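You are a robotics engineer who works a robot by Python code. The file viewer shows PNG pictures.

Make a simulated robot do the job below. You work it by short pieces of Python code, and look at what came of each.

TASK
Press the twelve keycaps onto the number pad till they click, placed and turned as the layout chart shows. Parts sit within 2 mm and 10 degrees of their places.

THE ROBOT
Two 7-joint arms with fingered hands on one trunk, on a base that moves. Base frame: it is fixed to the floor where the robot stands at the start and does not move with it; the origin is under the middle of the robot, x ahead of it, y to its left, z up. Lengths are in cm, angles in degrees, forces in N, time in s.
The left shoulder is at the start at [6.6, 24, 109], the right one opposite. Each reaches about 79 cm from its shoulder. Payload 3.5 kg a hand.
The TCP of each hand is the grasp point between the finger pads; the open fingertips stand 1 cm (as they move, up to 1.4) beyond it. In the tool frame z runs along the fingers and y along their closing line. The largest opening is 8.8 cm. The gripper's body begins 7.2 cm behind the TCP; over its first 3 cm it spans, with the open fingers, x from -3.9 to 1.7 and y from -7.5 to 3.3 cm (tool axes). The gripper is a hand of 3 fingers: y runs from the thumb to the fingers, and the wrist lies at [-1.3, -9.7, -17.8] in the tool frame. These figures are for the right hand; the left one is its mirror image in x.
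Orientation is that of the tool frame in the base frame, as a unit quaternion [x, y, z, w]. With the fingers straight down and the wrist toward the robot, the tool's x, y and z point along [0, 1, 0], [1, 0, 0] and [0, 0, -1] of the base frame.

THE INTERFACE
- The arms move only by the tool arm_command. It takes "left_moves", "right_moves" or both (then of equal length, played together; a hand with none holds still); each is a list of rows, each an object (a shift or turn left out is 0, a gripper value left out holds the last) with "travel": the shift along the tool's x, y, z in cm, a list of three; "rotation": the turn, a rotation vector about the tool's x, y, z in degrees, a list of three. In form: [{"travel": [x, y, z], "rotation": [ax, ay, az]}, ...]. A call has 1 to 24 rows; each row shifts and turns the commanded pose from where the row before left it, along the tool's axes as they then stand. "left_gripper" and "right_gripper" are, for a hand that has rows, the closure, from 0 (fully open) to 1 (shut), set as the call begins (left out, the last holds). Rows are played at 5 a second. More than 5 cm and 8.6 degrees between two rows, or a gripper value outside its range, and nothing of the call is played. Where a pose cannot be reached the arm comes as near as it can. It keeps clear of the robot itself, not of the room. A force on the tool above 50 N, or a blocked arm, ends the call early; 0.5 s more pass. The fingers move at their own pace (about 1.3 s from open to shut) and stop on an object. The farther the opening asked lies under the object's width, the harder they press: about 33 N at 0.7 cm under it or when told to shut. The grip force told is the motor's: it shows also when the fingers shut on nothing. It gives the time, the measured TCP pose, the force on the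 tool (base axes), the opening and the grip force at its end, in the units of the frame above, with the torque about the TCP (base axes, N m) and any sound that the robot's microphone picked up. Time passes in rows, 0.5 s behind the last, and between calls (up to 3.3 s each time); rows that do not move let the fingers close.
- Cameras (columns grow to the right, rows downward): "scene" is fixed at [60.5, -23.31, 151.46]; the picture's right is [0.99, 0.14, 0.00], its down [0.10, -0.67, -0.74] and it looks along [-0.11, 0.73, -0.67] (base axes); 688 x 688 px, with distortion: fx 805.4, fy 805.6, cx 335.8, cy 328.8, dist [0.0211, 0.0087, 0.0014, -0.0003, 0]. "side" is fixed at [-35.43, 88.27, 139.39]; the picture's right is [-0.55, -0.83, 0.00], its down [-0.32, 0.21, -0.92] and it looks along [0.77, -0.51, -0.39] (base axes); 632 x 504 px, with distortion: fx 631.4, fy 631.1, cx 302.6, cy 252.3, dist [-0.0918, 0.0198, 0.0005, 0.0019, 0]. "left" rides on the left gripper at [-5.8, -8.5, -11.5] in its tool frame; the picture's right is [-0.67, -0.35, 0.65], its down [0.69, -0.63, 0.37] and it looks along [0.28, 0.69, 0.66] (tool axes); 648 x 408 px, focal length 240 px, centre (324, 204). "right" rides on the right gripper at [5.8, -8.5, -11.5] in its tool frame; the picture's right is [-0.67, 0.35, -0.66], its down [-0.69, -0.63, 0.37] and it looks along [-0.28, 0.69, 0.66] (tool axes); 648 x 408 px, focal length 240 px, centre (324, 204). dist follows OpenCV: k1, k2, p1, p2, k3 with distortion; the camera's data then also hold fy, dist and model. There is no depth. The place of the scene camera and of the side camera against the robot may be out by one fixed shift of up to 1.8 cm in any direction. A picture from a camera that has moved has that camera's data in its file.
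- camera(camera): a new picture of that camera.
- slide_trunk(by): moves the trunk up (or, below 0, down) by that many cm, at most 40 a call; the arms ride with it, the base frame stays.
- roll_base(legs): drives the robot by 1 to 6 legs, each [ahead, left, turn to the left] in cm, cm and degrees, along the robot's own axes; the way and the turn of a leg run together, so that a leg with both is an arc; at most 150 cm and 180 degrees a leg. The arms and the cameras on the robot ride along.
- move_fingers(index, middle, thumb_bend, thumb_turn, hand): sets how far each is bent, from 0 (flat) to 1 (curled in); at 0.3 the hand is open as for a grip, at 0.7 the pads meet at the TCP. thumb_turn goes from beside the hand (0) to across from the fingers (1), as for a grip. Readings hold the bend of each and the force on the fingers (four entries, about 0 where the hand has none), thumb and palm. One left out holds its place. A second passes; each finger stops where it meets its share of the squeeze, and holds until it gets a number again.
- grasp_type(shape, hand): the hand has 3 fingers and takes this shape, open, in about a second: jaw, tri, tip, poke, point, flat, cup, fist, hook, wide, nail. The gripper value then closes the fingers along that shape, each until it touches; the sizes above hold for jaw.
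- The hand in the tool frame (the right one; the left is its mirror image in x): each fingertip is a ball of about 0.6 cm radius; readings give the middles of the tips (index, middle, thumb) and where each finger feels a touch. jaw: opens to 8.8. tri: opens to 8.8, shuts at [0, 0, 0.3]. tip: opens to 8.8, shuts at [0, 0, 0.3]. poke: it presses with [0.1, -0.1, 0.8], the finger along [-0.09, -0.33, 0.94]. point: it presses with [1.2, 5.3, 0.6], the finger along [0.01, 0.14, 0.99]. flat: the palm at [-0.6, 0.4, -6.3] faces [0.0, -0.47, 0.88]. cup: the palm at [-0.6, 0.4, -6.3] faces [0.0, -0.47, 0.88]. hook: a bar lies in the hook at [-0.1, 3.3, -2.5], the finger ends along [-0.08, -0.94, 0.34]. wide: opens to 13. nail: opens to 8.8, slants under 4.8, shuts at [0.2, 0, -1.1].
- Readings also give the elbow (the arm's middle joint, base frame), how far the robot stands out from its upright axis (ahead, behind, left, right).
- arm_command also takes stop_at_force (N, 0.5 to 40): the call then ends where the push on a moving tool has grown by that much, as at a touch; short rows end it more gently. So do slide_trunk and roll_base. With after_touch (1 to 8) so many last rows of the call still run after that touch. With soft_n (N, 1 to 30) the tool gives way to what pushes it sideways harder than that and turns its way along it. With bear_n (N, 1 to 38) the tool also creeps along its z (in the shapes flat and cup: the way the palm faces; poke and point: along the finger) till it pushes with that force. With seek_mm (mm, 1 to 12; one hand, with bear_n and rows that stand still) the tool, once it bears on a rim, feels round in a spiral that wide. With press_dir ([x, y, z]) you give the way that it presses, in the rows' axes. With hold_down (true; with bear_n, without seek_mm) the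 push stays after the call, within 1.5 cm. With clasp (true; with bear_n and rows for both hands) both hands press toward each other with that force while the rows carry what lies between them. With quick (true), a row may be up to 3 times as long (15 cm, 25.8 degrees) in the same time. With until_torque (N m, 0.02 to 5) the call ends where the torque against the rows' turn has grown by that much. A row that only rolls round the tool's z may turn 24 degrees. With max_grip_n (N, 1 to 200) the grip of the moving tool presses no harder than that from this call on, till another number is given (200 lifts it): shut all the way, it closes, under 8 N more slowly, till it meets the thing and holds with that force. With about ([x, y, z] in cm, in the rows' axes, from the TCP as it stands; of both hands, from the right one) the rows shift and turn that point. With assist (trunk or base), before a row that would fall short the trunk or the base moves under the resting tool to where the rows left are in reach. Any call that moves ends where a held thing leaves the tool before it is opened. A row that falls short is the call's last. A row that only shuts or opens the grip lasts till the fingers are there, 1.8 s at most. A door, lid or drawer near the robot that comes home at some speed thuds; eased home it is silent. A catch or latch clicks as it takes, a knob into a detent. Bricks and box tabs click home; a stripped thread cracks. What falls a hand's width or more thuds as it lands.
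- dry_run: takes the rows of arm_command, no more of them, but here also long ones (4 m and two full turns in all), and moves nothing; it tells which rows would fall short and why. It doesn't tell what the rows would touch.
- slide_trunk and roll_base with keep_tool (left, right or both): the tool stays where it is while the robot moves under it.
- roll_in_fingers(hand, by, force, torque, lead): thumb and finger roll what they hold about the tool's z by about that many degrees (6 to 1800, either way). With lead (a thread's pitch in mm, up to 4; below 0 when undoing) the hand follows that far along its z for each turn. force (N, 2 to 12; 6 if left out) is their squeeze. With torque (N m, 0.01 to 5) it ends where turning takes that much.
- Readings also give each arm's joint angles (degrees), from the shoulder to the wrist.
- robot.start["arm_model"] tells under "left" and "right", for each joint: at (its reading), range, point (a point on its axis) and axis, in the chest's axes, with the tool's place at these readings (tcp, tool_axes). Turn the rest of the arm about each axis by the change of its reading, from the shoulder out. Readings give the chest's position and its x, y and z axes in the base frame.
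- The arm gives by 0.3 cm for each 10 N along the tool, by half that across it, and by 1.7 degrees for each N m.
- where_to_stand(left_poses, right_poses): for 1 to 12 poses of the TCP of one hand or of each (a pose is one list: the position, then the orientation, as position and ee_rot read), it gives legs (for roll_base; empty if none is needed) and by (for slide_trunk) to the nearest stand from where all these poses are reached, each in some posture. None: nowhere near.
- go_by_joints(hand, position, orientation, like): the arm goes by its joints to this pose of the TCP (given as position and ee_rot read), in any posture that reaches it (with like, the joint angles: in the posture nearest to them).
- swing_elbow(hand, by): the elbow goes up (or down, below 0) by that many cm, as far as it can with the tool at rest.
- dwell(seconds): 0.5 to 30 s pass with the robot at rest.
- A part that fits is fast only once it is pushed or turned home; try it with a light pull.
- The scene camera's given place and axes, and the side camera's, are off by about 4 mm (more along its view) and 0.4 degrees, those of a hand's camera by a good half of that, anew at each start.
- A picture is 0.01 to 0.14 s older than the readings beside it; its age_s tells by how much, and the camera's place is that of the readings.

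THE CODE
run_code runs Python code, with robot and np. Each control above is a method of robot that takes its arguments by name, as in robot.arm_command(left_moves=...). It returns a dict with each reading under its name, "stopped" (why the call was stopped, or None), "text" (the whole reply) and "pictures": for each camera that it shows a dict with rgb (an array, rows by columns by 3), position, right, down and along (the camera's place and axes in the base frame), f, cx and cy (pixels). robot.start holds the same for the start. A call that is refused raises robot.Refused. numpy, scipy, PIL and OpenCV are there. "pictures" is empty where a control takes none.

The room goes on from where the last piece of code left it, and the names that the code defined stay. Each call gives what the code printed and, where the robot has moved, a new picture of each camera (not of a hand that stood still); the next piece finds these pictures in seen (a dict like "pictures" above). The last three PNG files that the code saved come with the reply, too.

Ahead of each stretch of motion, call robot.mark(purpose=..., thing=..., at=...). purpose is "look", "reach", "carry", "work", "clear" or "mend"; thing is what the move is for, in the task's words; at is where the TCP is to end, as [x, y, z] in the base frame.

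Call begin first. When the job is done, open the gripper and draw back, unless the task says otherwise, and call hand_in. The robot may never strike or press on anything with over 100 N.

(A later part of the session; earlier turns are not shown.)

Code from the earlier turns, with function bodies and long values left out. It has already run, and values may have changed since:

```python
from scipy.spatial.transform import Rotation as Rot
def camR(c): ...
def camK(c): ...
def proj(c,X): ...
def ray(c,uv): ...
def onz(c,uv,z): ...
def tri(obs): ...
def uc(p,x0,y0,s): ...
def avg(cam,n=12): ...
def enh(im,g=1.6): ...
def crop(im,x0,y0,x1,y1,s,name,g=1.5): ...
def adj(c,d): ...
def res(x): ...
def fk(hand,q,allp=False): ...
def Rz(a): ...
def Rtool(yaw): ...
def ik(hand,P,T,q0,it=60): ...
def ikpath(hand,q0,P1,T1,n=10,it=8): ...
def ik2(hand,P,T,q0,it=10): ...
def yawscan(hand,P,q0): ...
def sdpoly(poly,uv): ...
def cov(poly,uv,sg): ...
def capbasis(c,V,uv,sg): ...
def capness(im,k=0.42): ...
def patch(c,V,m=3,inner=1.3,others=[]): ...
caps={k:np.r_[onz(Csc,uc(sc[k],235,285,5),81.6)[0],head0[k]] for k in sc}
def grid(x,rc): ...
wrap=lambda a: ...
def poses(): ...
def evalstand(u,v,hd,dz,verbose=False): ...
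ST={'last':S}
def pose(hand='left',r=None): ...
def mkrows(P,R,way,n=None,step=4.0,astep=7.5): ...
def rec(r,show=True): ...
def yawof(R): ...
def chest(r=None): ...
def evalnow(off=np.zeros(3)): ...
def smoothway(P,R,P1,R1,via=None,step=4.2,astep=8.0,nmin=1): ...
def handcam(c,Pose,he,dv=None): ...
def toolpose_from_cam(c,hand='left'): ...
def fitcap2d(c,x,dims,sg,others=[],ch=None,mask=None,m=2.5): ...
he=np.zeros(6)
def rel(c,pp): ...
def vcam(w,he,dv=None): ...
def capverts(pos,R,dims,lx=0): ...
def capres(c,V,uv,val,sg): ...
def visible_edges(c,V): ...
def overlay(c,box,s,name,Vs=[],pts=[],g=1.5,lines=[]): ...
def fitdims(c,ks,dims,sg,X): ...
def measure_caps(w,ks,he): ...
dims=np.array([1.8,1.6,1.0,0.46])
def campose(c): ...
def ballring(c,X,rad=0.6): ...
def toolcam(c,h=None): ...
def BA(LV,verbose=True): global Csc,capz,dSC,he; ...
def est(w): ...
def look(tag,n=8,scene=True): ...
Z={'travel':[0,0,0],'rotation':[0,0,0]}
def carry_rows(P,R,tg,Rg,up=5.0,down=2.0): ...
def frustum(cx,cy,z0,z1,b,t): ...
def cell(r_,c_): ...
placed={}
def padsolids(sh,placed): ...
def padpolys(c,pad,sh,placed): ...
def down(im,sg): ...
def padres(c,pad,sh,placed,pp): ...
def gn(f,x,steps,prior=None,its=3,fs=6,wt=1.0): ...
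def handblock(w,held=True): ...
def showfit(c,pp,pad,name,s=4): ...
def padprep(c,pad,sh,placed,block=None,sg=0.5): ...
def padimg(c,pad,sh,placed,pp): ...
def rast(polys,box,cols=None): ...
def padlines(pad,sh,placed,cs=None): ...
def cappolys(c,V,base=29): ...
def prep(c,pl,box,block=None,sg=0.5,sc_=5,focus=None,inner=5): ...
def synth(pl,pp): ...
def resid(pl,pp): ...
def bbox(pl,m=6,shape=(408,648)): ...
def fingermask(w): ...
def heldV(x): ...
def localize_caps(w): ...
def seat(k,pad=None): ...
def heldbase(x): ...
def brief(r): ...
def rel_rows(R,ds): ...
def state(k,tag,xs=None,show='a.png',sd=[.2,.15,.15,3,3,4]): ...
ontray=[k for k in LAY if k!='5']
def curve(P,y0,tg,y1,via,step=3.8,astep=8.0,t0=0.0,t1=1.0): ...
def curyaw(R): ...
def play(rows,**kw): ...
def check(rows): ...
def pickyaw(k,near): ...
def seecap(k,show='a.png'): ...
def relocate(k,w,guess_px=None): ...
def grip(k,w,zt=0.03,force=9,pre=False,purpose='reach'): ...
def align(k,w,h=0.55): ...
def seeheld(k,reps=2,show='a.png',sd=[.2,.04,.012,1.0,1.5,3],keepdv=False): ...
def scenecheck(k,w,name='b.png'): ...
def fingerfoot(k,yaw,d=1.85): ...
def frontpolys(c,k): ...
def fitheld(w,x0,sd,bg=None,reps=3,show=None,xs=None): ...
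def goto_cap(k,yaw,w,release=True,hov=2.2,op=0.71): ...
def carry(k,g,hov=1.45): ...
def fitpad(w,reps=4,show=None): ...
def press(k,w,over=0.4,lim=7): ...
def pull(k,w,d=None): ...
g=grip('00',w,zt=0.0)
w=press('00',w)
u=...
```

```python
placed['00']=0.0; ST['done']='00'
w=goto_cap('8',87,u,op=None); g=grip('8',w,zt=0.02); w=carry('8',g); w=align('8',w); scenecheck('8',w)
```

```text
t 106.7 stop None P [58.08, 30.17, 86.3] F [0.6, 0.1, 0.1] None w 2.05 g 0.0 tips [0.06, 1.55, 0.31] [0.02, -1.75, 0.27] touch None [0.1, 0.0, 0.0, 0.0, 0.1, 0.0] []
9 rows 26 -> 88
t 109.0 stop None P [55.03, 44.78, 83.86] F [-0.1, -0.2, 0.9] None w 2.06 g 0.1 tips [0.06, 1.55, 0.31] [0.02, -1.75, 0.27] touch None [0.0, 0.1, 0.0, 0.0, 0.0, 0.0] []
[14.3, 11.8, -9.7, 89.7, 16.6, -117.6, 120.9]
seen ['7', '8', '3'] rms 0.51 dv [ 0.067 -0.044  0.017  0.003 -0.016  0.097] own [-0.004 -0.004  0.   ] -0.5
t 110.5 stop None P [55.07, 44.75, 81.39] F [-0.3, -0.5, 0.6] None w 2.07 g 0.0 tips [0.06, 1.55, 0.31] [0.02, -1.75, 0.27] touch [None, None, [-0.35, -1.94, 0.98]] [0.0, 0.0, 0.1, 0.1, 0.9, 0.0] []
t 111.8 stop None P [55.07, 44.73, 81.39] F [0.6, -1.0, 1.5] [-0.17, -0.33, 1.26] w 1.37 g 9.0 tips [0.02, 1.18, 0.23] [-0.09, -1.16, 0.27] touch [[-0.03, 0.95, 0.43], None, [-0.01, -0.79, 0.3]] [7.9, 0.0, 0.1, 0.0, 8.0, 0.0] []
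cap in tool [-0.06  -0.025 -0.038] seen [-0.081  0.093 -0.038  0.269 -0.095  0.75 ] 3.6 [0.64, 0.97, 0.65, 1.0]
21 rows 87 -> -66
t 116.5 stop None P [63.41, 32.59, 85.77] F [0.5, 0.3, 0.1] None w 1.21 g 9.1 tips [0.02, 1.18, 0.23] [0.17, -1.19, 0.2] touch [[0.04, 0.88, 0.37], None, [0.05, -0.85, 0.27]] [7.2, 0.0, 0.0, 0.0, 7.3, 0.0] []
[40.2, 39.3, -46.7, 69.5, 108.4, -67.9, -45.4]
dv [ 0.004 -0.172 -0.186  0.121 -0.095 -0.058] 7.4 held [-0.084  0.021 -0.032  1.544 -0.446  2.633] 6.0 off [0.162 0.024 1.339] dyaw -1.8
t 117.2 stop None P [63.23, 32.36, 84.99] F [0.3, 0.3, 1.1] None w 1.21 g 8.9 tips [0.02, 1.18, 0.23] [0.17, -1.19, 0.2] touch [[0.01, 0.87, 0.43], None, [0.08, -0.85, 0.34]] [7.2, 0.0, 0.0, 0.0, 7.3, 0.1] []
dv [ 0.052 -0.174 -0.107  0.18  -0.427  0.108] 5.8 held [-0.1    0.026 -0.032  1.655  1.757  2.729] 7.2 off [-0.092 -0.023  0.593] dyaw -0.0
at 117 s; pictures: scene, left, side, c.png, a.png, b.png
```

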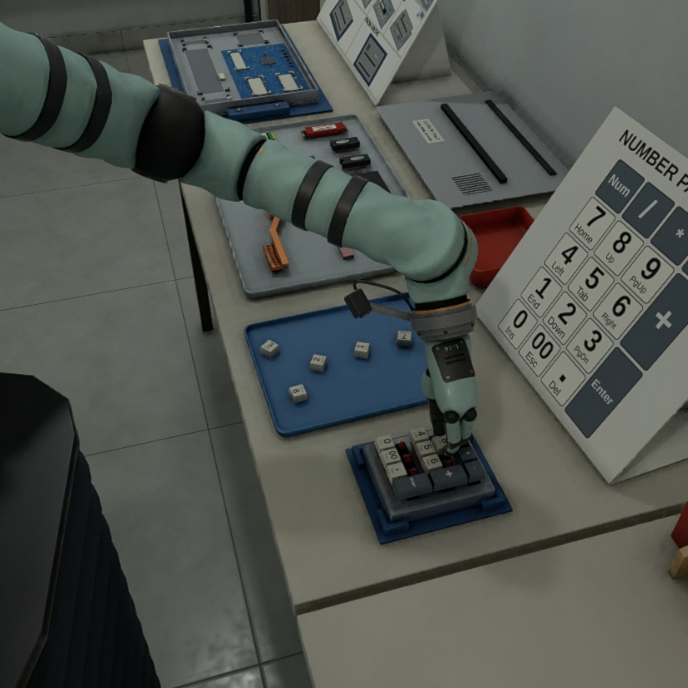

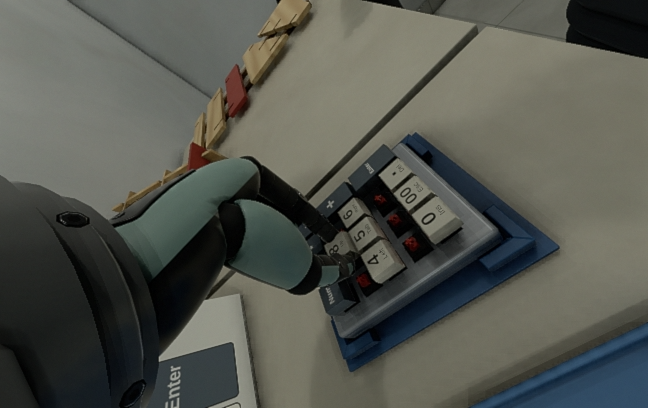

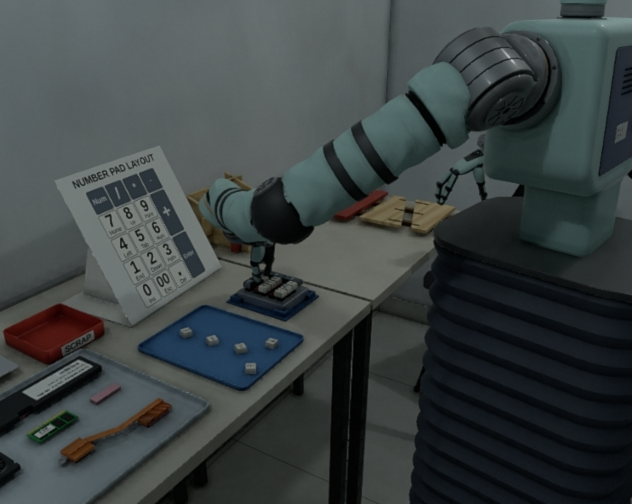

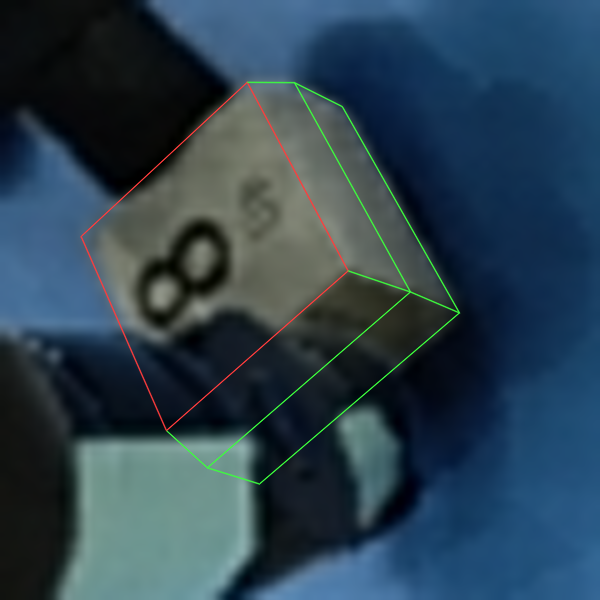

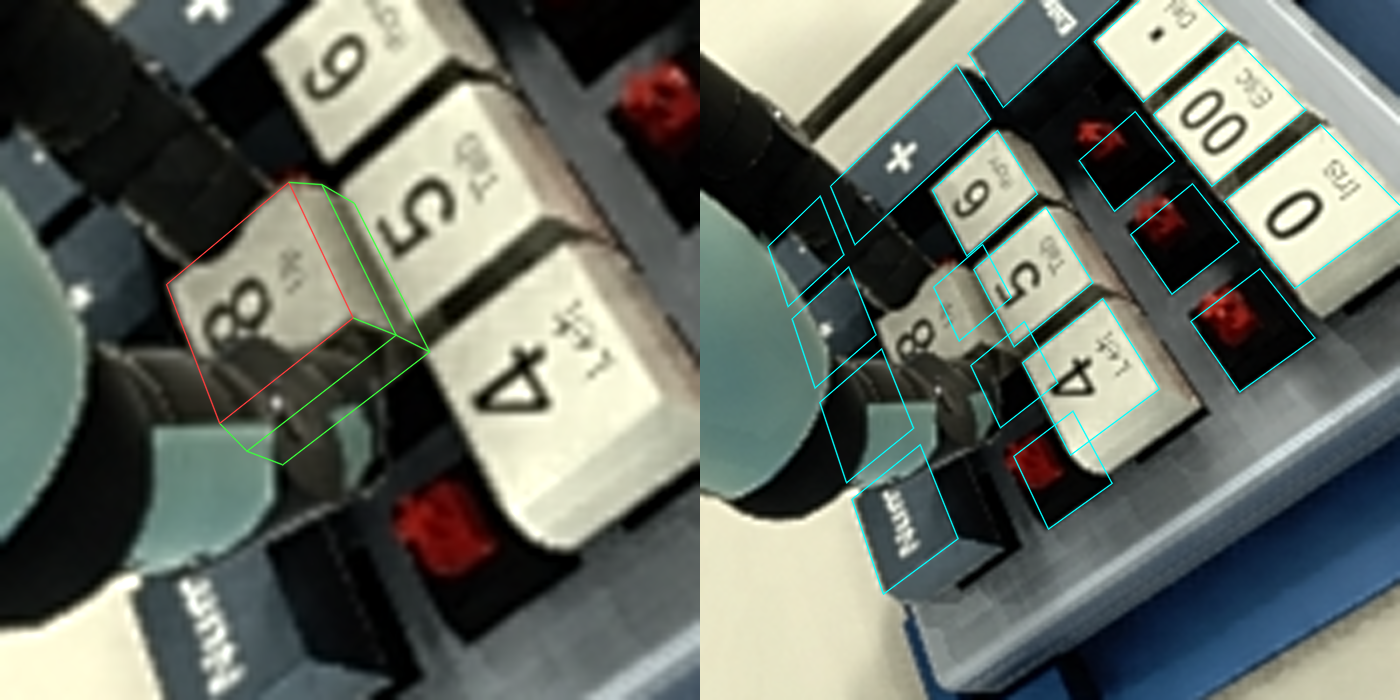

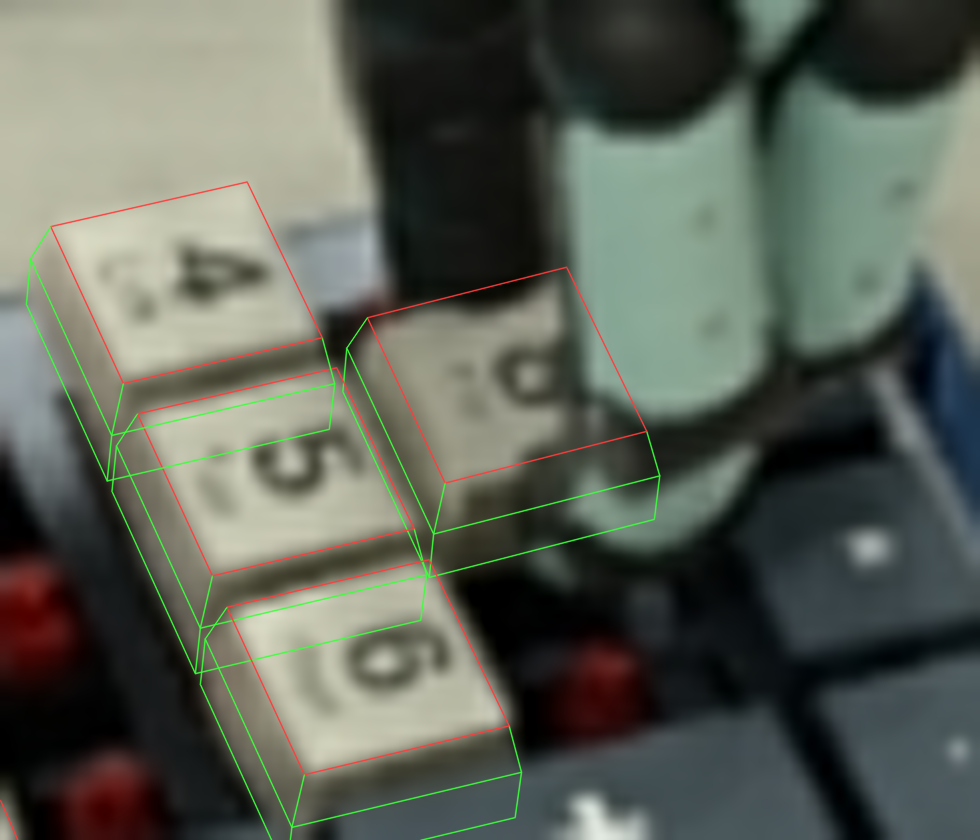

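```python
w=press('8',w)
if ST['snap']: u=pull('8',w)
```

```text
t 119.5 stop stopped in row 9 (left hand): the force on the tool changed by as much as was asked; the commanded pose now lies on the row's line, as far along as the tool got P [63.46, 32.58, 84.55] F [-0.2, 0.2, 2.7] None w 1.18 g 8.9 tips [0.02, 1.18, 0.23] [0.01, -1.27, 0.31] touch [[0.04, 0.85, 0.41], None, [-0.02, -0.88, 0.42]] [8.0, 0.1, 0.0, 0.1, 8.3, 0.1] ['heard: snap', "stopped in row 9 (left hand): the force on the tool changed by as much as was asked; the commanded pose now lies on the row's line, as far along as the tool got"]
dv [ 0.115 -0.248 -0.114  0.278 -0.352  0.039] 6.0 held [-0.134 -0.038 -0.045  0.263  0.984  1.297] 7.8 off [-0.02   0.057  0.103] dyaw 1.4
t 120.3 stop None P [63.39, 32.54, 84.68] F [0.4, -0.1, -3.0] [-0.09, -0.13, -2.12] w 1.17 g 8.9 tips [0.02, 1.18, 0.23] [0.0, -1.21, 0.3] touch [[-0.01, 0.79, 0.4], None, [0.01, -0.74, 0.38]] [6.8, 0.1, 0.0, 0.0, 6.7, 0.0] []
tool rose 0.08 cap above seat 0.12 pull [-0.09, -0.13, -2.12]
at 120 s; pictures: scene, left, side, a.png
```

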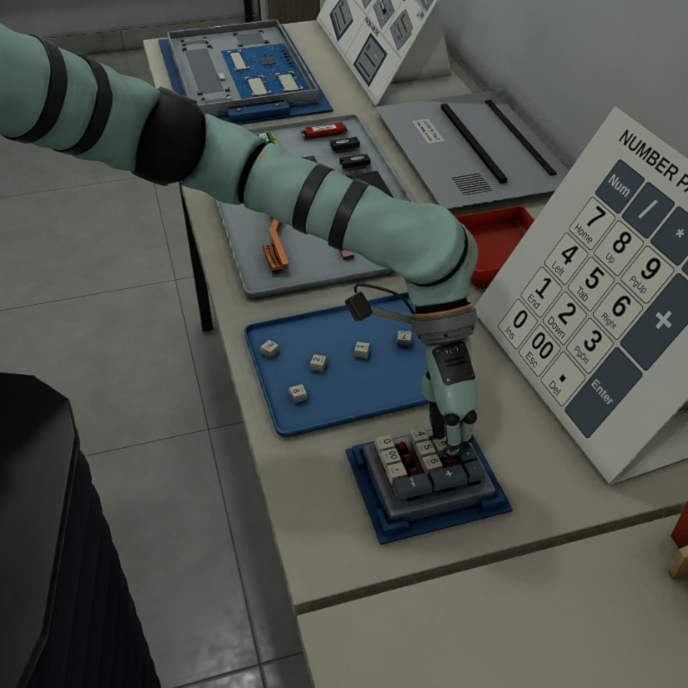

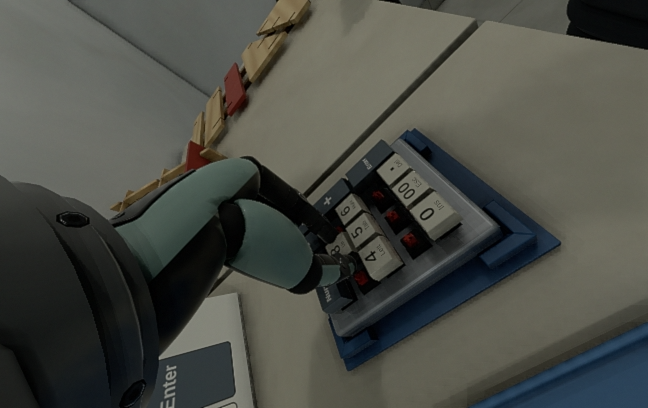

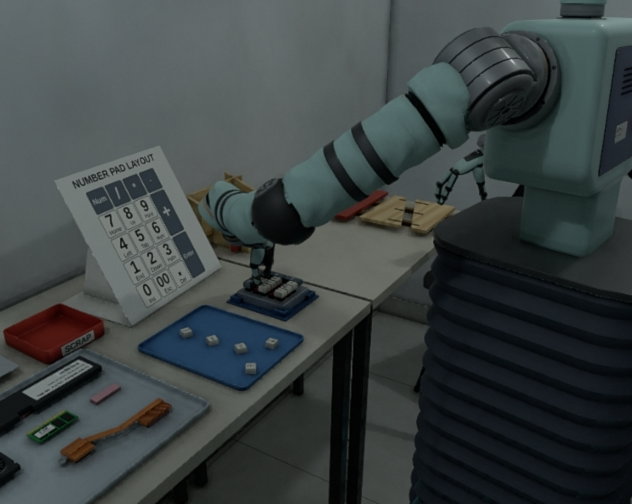

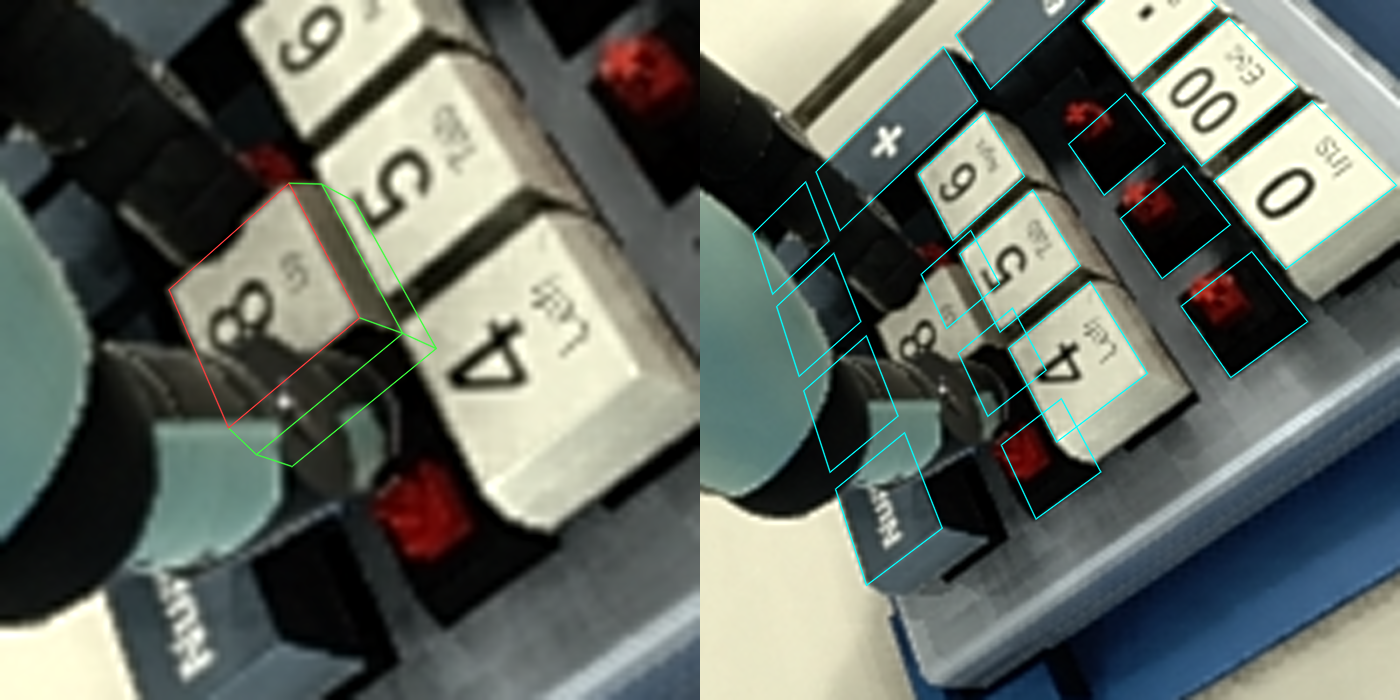

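```python
placed['8']=0.0; ST['done']='8'
w=goto_cap('1',86,u,op=None); g=grip('1',w,zt=0.05); w=carry('1',g); w=align('1',w); scenecheck('1',w)
```

```text
t 122.0 stop None P [63.35, 32.63, 86.38] F [-0.1, 0.0, 0.2] None w 2.0 g 0.1 tips [0.0, 1.51, 0.26] [0.08, -1.74, 0.22] touch None [0.0, 0.0, 0.1, 0.1, 0.0, 0.1] []
19 rows -63 -> 86
t 126.3 stop None P [52.74, 48.89, 83.76] F [-0.2, -0.4, -1.0] None w 1.93 g 0.0 tips [0.0, 1.51, 0.26] [0.08, -1.74, 0.22] touch None [0.0, 0.1, 0.0, 0.1, 0.1, 0.0] []
[12.2, 23.8, -13.9, 92.3, 27.5, -115.7, 123.2]
seen ['7', '1', '2', '3'] rms 0.73 dv [ 0.077 -0.112 -0.05  -0.021  0.028 -0.006] own [-0.018  0.016  0.   ] -0.4
t 127.7 stop None P [52.65, 48.92, 81.56] F [-0.3, -0.1, 0.7] None w 1.93 g 0.0 tips [0.0, 1.51, 0.26] [0.08, -1.74, 0.22] touch None [0.1, 0.1, 0.0, 0.0, 0.0, 0.0] []
t 128.8 stop None P [52.65, 48.91, 81.58] F [-0.3, 0.5, 0.0] [-0.11, 0.14, 0.17] w 1.37 g 8.9 tips [0.0, 1.25, 0.35] [0.06, -1.06, 0.28] touch [[0.04, 0.93, 0.45], None, [0.03, -0.74, 0.32]] [8.1, 0.1, 0.1, 0.0, 8.0, 0.0] []
cap in tool [ 0.014 -0.037  0.114] seen [ 0.016  0.178  0.108  0.445 -0.73   0.655] 4.1 [0.64, 0.96, 0.65, 1.0]
21 rows 86 -> -66
t 133.4 stop None P [58.94, 32.55, 85.77] F [0.7, -0.6, -0.4] None w 1.36 g 8.8 tips [0.02, 1.27, 0.24] [0.06, -1.06, 0.28] touch [[0.03, 0.82, 0.35], None, [0.01, -0.69, 0.29]] [7.4, 0.0, 0.0, 0.1, 7.4, 0.1] []
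[39.0, 49.6, -56.6, 82.8, 109.5, -57.1, -43.7]
dv [ 0.    -0.167 -0.115  0.26  -0.388  0.109] 6.8 held [-0.022  0.116  0.113  0.545 -2.718  0.78 ] 6.1 off [-0.107 -0.081  1.218] dyaw 0.1
t 134.9 stop None P [59.05, 32.77, 85.21] F [-0.2, 0.5, -0.8] None w 1.36 g 9.3 tips [0.02, 1.27, 0.24] [0.06, -1.06, 0.28] touch [[0.03, 1.02, 0.41], None, [-0.03, -0.71, 0.31]] [7.4, 0.0, 0.1, 0.0, 7.4, 0.0] []
dv [-0.019 -0.179 -0.164  0.096 -0.55   0.194] 6.7 held [-0.001  0.115  0.117  1.398 -1.292  0.166] 7.3 off [ 0.004 -0.018  0.557] dyaw 0.9
at 135 s; pictures: scene, left, side, c.png, a.png, b.png
```

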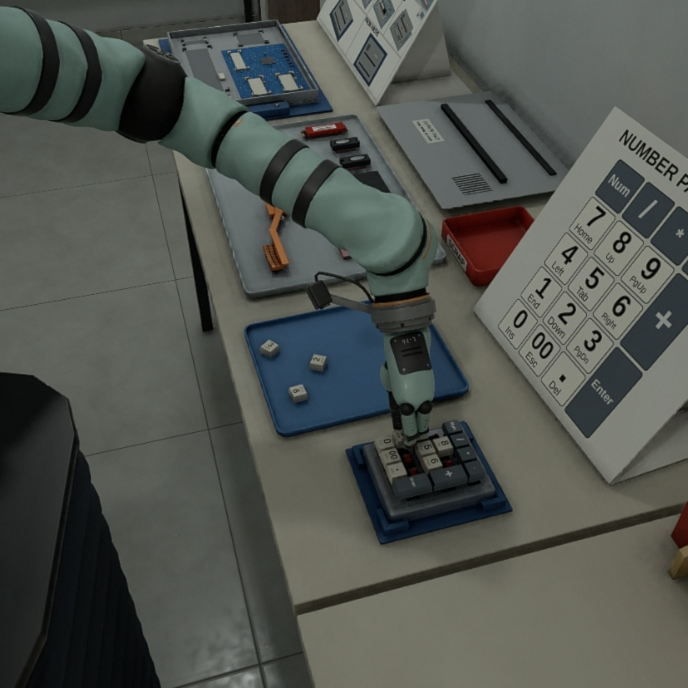

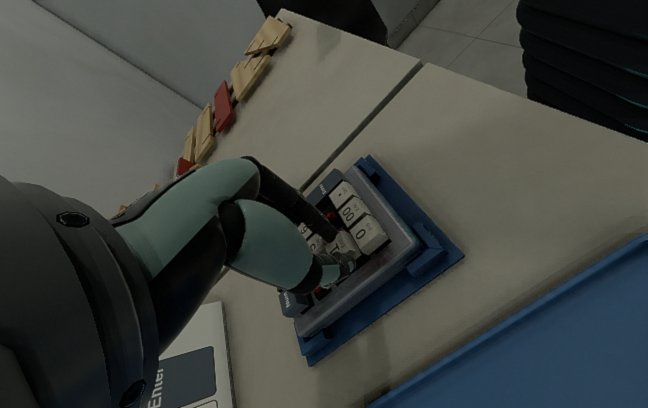

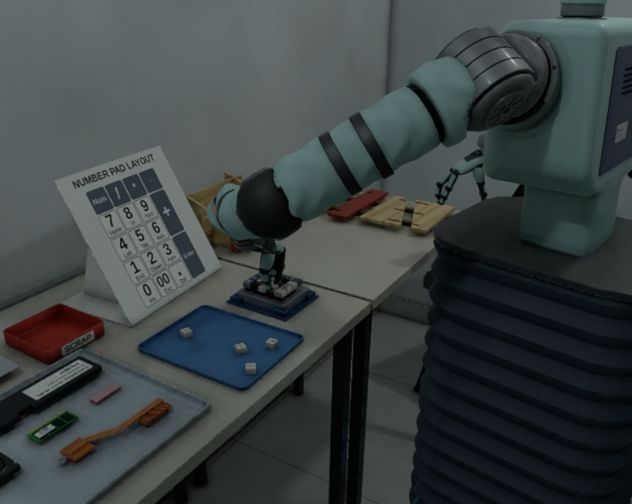

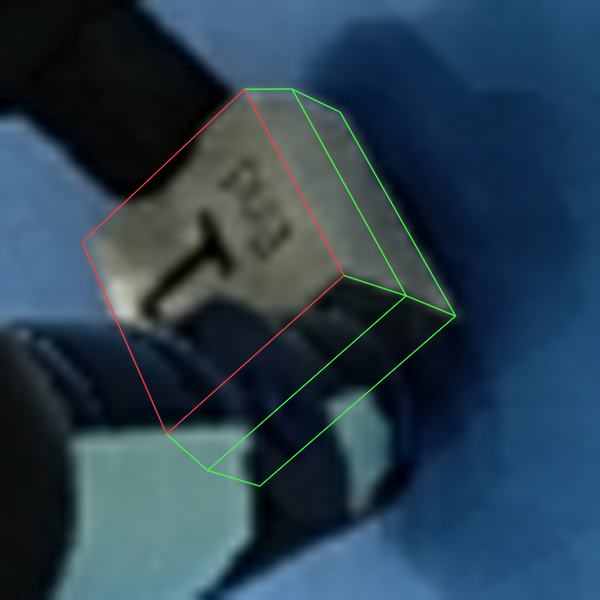

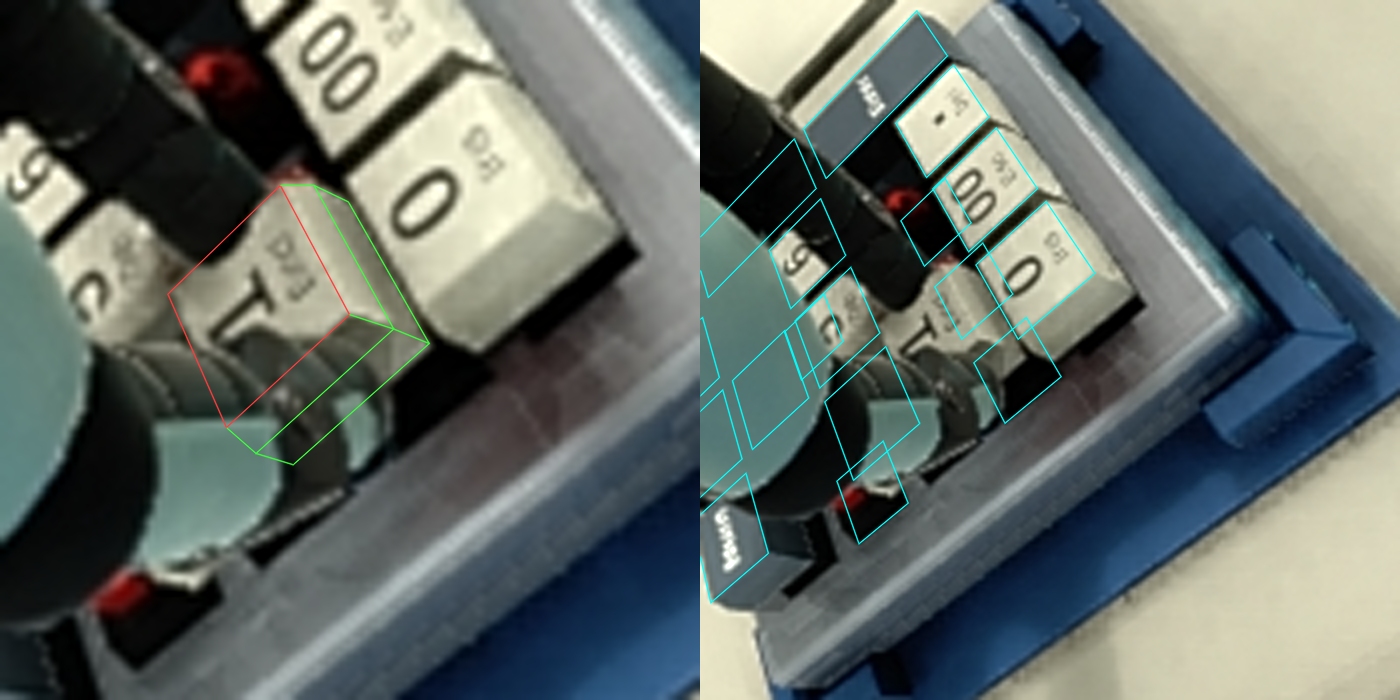

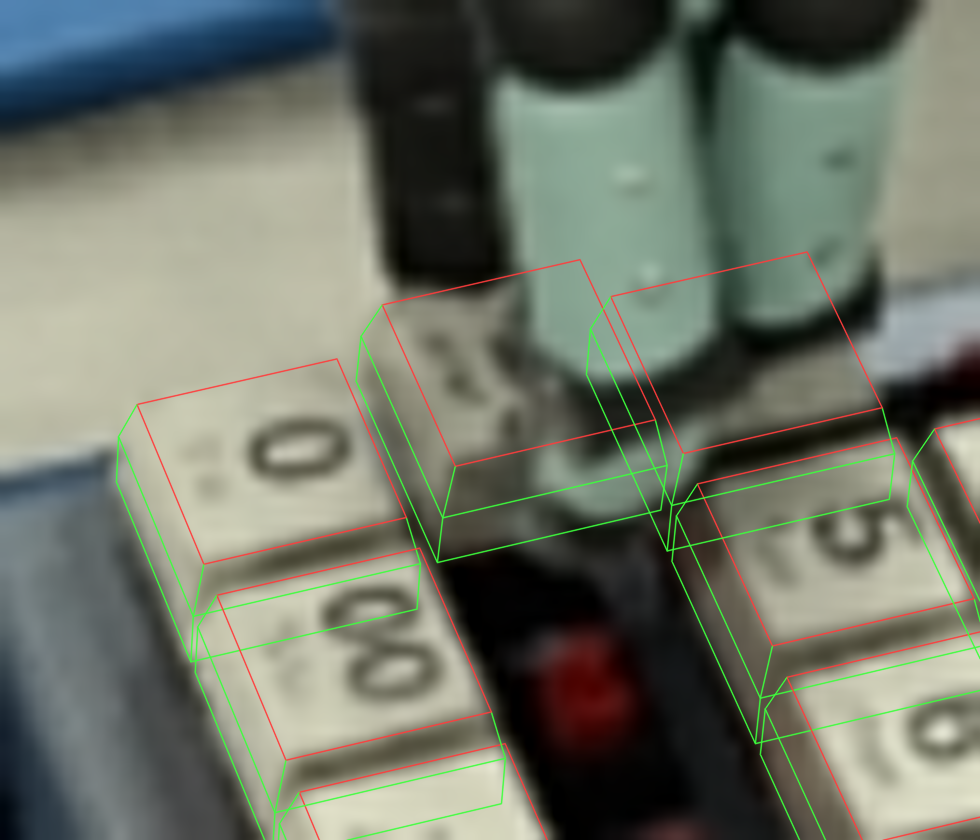

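```python
w=press('1',w)
if ST['snap']: u=pull('1',w)
```

```text
t 137.5 stop stopped in row 10 (left hand): the force on the tool changed by as much as was asked; the commanded pose now lies on the row's line, as far along as the tool got P [59.02, 32.81, 84.53] F [-2.4, 0.6, 3.6] [-1.61, 0.48, 6.13] w 1.36 g 8.6 tips [0.02, 1.27, 0.24] [-0.04, -1.13, 0.22] touch [[-0.01, 0.87, 0.42], None, [0.0, -0.75, 0.28]] [8.3, 0.0, 0.1, 0.1, 9.3, 0.1] ['heard: snap', "stopped in row 10 (left hand): the force on the tool changed by as much as was asked; the commanded pose now lies on the row's line, as far along as the tool got"]
dv [ 0.016 -0.049 -0.056  0.25  -0.188  0.153] 8.2 held [-0.104  0.1    0.074  0.748  1.431  0.398] 7.3 off [ 0.022  0.018 -0.   ] dyaw 0.5
t 138.4 stop None P [59.03, 32.82, 84.64] F [-1.4, -0.3, -2.9] [-1.82, -0.26, -2.36] w 1.33 g 9.0 tips [0.02, 1.27, 0.24] [0.05, -1.05, 0.21] touch [[-0.01, 0.89, 0.39], None, [-0.01, -0.67, 0.24]] [6.7, 0.1, 0.0, 0.0, 6.8, 0.0] []
tool rose -0.01 cap above seat -0.08 pull [-1.82, -0.26, -2.36]
at 138 s; pictures: scene, left, side, a.png
```

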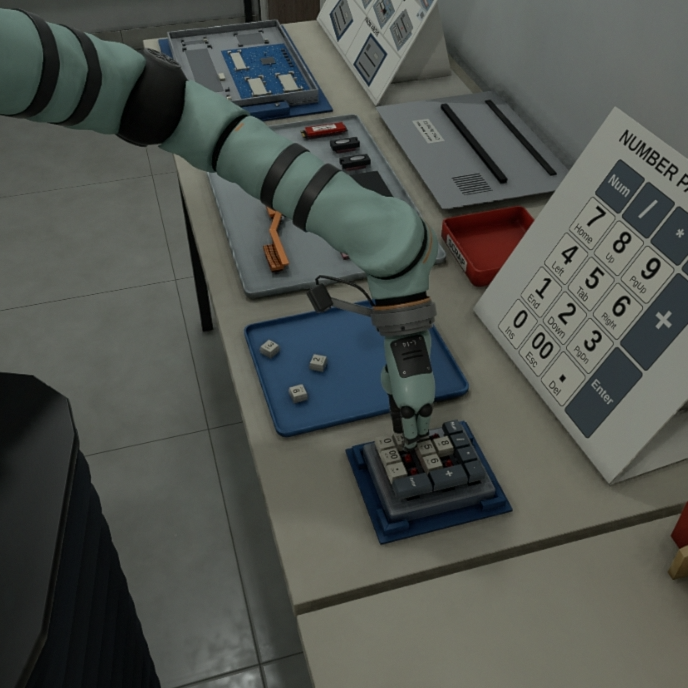

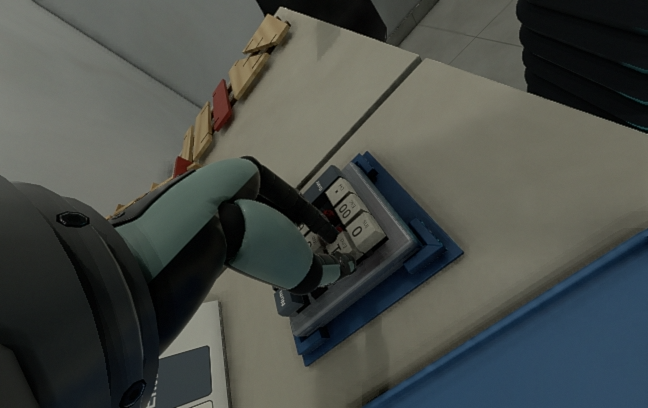

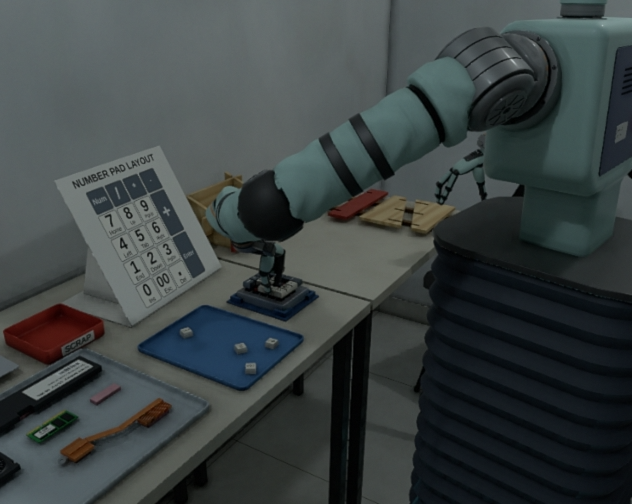

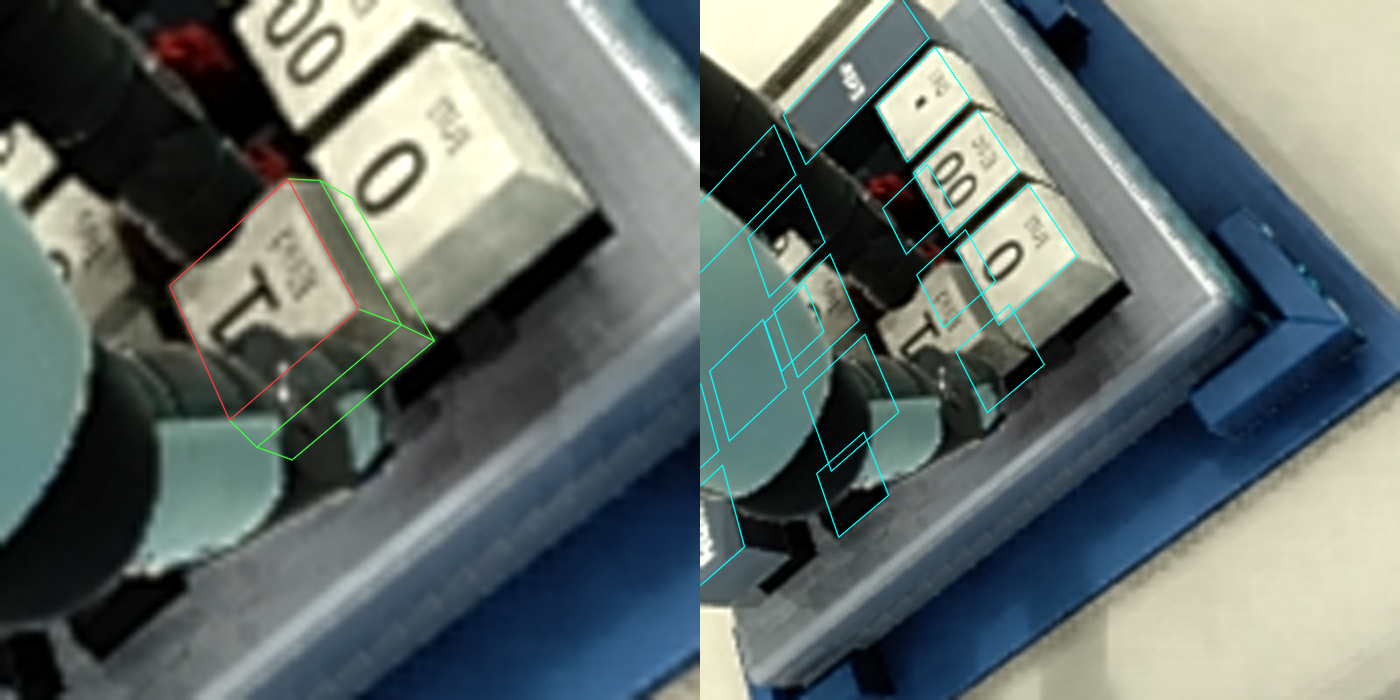

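```python
placed['1']=0.0; ST['done']='1'
def locate_tray(g,w,k,own=False):
    g['dv']=w['dv'].copy(); c=vcam(g,he,g['dv']); ch=capness(c['rgb']); blk=fingermask(g)
    for j in w['obs']:
        p=proj(c,caps[j][:3])[0]
        if j==k and not own: continue
        if j!=k and (not(25<p[0]<623 and 25<p[1]<383) or blk[int(p[1])-10:int(p[1])+10,int(p[0])-10:int(p[0])+10].any()): continue
        o=fitcap2d(c,caps[j],dims,0.65,ch=ch,mask=~blk)
        if o is not None and o[2]<9: g['obs'][j]=o
    if g['obs']: localize_caps(g)
def grip(k,w,zt=0.09,force=9):
    P,R=est(w); y1=pickyaw(k,ST['yaw']); Rg=Rtool(y1); tg=caps[k][:3]-Rg@[0,0.0,zt]
    robot.mark(purpose='reach',thing='keycap '+k,at=[float(a) for a in tg])
    r=play(mkrows(P,R,[(tg+[0,0,0.8],Rg,1),(tg+[0,0,0.2],Rg,1),(tg,Rg,1)]),stop_at_force=4)
    a=look('at '+k,6,scene=False); locate_tray(a,w,k,own=True); P,R=est(a); d=R.T@(caps[k][:3]-P); print('before closing',d,list(a['obs']))
    dz=float(d[2]-zt) if abs(d[2]-zt)>0.05 else 0.0
    r=play([{'travel':[0,0,dz],'rotation':[0,0,0]}]+[Z]*(4 if dz else 0),left_gripper=1.0,max_grip_n=force)
    g=look('grip '+k,6,scene=False); ontray.remove(k); locate_tray(g,w,k)
    P,R=est(g); x0=np.r_[R.T@(caps[k][:3]-P),0,0,0]; zz=d[2]-dz; x0[2]=0.5*(x0[2]+zz) if len(g['obs'])>1 else zz
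    x,e,_=fitheld(g,x0,[.2,.2,.02,1,1,3],reps=4,show='c.png'); ST['x0']=np.r_[x[:2],x0[2],0,0,0]
    print('cap in tool',x0[:3],'seen',x,round(float(e),1),r['left_bend'])
    if not(1.05<r['left_grip_width']<1.8 and r['left_grip_force']>0.6*force): raise RuntimeError('odd grip')
    return g
w=goto_cap('7',-88,u,op=None); g=grip('7',w); w=carry('7',g,hov=1.6); scenecheck('7',w)
```

```text
t 140.1 stop None P [59.15, 32.68, 86.36] F [-0.4, 0.0, -0.1] None w 2.08 g 0.1 tips [-0.04, 1.56, 0.36] [-0.03, -1.6, 0.22] touch None [0.0, 0.0, 0.0, 0.1, 0.0, 0.0] []
Traceback (most recent call last):
  File "code57", line 25, in <module>
    w=goto_cap('7',-88,u,op=None); g=grip('7',w); w=carry('7',g,hov=1.6); scenecheck('7',w)
  File "code45", line 7, in goto_cap
    rows=mkrows(P,R,curve(P,y0,tg,y1,[P+[0,0,3],tg+[0,0,5]],astep=8.5)); check(rows)
                                                                         ~~~~~^^^^^^
  File "code32", line 25, in check
    if 'every row is in reach' not in t: raise RuntimeError(t)
                                         ^^^^^^^^^^^^^^^^^^^^^
RuntimeError: left hand would fall short: row 8, 9 (row 8: the arm is stretched; short by 0.5 cm and 1.0 degrees; the last pose is in reach with the trunk moved by -10.0 cm; with assist the robot looks for a place from which the rows are in reach)
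left fingertips at the last pose, as now bent (base frame): [[57.9, 49.9, 83.4], [58.5, 52.0, 87.8], [57.8, 53.1, 83.5]]
at 140 s; pictures: scene, left, side
```

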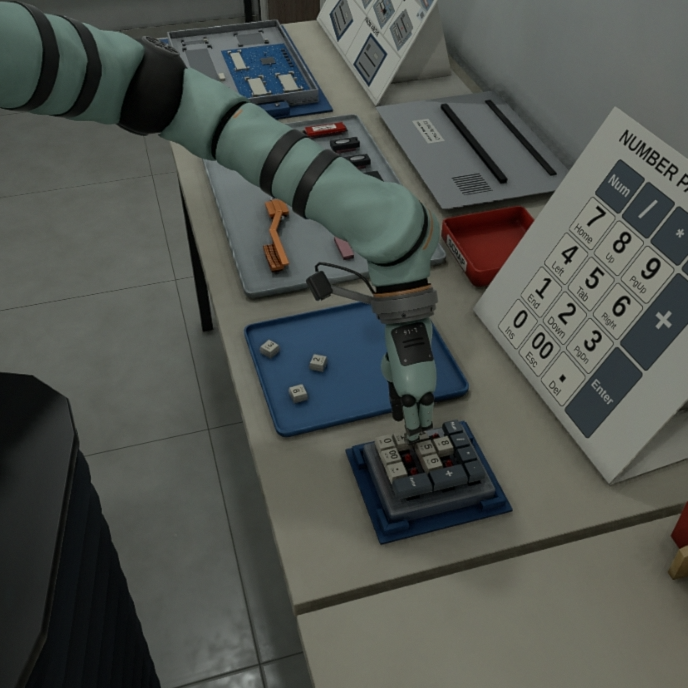

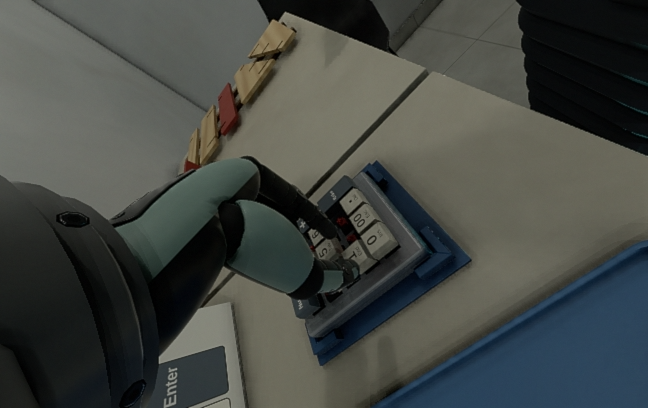

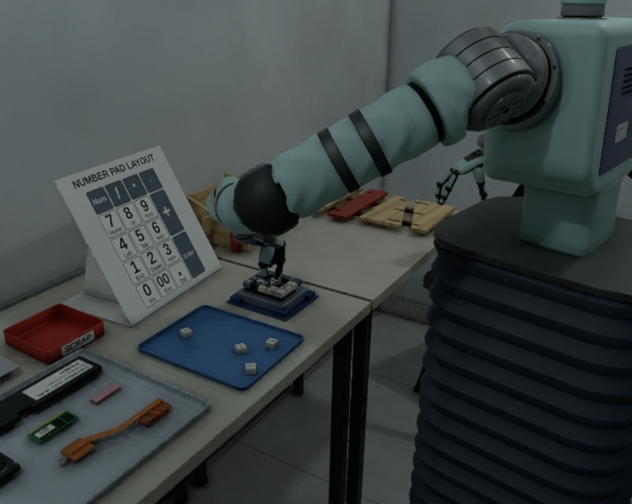

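```python
pwA,RwA=np.array([24.27,3.94,109.39]),np.array([[0.9455,0.251,-0.2075],[-0.2569,0.9664,-0.0017],[0.2002,0.0549,0.9782]]).T
pwB,RwB=chest()
rest=[('7',caps['7'][:3],-88.5),('7p',seat('7')+[0,0,2],24.5),('9',caps['9'][:3],-150.5),('9p',seat('9')+[0,0,2],24.5),('3',caps['3'][:3],61),('3p',seat('3')+[0,0,2],24.5),('2',caps['2'][:3],82),('2p',seat('2')+[0,0,2],-65.5)]
for dz in (0,4,6,8):
  for bow in (0,1):
    f_=dz/18; pw=pwB+(pwA-pwB)*f_ if bow else pwB-[0,0,dz]; Rw=Rot.from_rotvec(f_*bow*Rot.from_matrix(RwA@RwB.T).as_rotvec()).as_matrix()@RwB
    q=np.array(ST['last']['left_joint angles']); out=[]; Pp,yp=pose()[0],-65
    for k,Pq,y in rest:
        for t in np.linspace(0,1,7)[1:]: q,e,m=ik2('left',Rw.T@(Pp*(1-t)+Pq*t-pw),Rw.T@Rtool(yp*(1-t)+y*t),q,7 if t<1 else 14)
        Pp,yp=Pq,y; out.append(f'{k}:{int(m) if e<0.2 else -1}/{int(q[3])}')
    print(dz,bow,out)
```

```text
0 0 ['7:-1/15', '7p:44/94', '9:38/72', '9p:41/91', '3:31/112', '3p:40/99', '2:30/100', '2p:59/79']
0 1 ['7:-1/15', '7p:44/94', '9:38/72', '9p:41/91', '3:31/112', '3p:40/99', '2:30/100', '2p:59/79']
4 0 ['7:-1/5', '7p:-1/2', '9:-1/2', '9p:-1/2', '3:-1/2', '3p:-1/2', '2:-1/2', '2p:-1/2']
4 1 ['7:26/28', '7p:40/103', '9:32/84', '9p:42/101', '3:21/122', '3p:35/108', '2:29/110', '2p:53/90']
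6 0 ['7:20/22', '7p:40/103', '9:29/83', '9p:43/100', '3:20/123', '3p:35/108', '2:31/110', '2p:55/88']
6 1 ['7:36/41', '7p:35/108', '9:29/89', '9p:38/105', '3:17/126', '3p:31/112', '2:28/115', '2p:49/94']
8 0 ['7:30/32', '7p:38/105', '9:26/86', '9p:40/103', '3:17/126', '3p:33/110', '2:30/113', '2p:52/91']
8 1 ['7:31/50', '7p:31/112', '9:27/94', '9p:34/109', '3:12/131', '3p:27/116', '2:24/119', '2p:45/98']
at 140 s; pictures: none, as the robot has not moved
```

```python
robot.mark(purpose='reach',thing='keycap 7',at=[float(a) for a in caps['7'][:3]])
r=brief(robot.slide_trunk(by=-7,keep_tool='left')); print(r['right_position'],r['chest position'],r['left_joint angles'])
u=look('trunk',4,scene=False)
w=goto_cap('7',-88,u,op=None,release=False); g=grip('7',w); w=carry('7',g,hov=1.6); scenecheck('7',w)
```

```text
t 141.9 stop None P [58.98, 32.83, 86.35] F [0.0, -0.6, -0.8] None w 2.12 g 0.0 tips [-0.04, 1.56, 0.36] [-0.14, -1.63, 0.34] touch None [0.1, 0.0, 0.0, 0.1, 0.1, 0.0] []
[55.01, -14.06, 87.98] [20.31, 2.64, 121.07] [44.9, 59.8, -54.7, 97.5, 111.4, -60.7, -31.1]
9 rows -65 -> -88
t 144.2 stop None P [58.12, 51.71, 83.48] F [-0.5, -0.5, -0.2] None w 2.12 g 0.1 tips [-0.04, 1.56, 0.36] [-0.14, -1.63, 0.34] touch None [0.1, 0.1, 0.0, 0.0, 0.1, 0.1] []
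[48.9, 53.6, -48.2, 47.7, 143.0, -103.2, -78.7]
seen ['7', '9', '2', '3'] rms 0.9 dv [ 0.165  0.046 -0.089 -0.001 -0.058  0.015] own [-0.003 -0.008  0.   ] -0.4
t 145.5 stop None P [57.68, 51.6, 81.45] F [0.7, 0.4, 0.2] None w 2.12 g 0.0 tips [-0.04, 1.56, 0.36] [-0.14, -1.63, 0.34] touch None [0.0, 0.0, 0.1, 0.0, 0.0, 0.0] []
before closing [ 0.037 -0.048 -0.003] ['7', '9', '2']
t 147.2 stop None P [57.6, 51.44, 81.48] F [0.3, -0.5, 0.0] [-0.03, 0.15, -0.12] w 1.46 g 8.8 tips [-0.1, 1.32, 0.32] [0.0, -1.05, 0.22] touch [[-0.08, 1.04, 0.4], None, [-0.04, -0.75, 0.24]] [7.8, 0.1, 0.0, 0.0, 7.7, 0.0] []
cap in tool [ 0.101 -0.226  0.041] seen [ 0.063 -0.234  0.043  0.186 -0.117 -0.296] 6.9 [0.64, 1.0, 0.65, 1.0]
17 rows -89 -> 24
t 151.0 stop None P [62.61, 34.35, 86.21] F [-0.1, 0.6, 0.1] None w 1.4 g 8.5 tips [-0.1, 1.32, 0.32] [-0.17, -1.12, 0.21] touch [[-0.12, 0.86, 0.38], None, [-0.05, -0.7, 0.3]] [7.1, 0.0, 0.0, 0.1, 7.1, 0.1] []
[41.1, 49.4, -53.5, 110.5, 50.5, -93.8, 103.5]
dv [ 0.112 -0.034 -0.073  0.057 -0.287  0.034] 10.7 held [-0.046 -0.223  0.039  0.109 -0.228 -0.648] 9.3 off [-0.031 -0.116  1.64 ] dyaw 1.9
at 151 s; pictures: scene, right, left, side, c.png, a.png, b.png
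```

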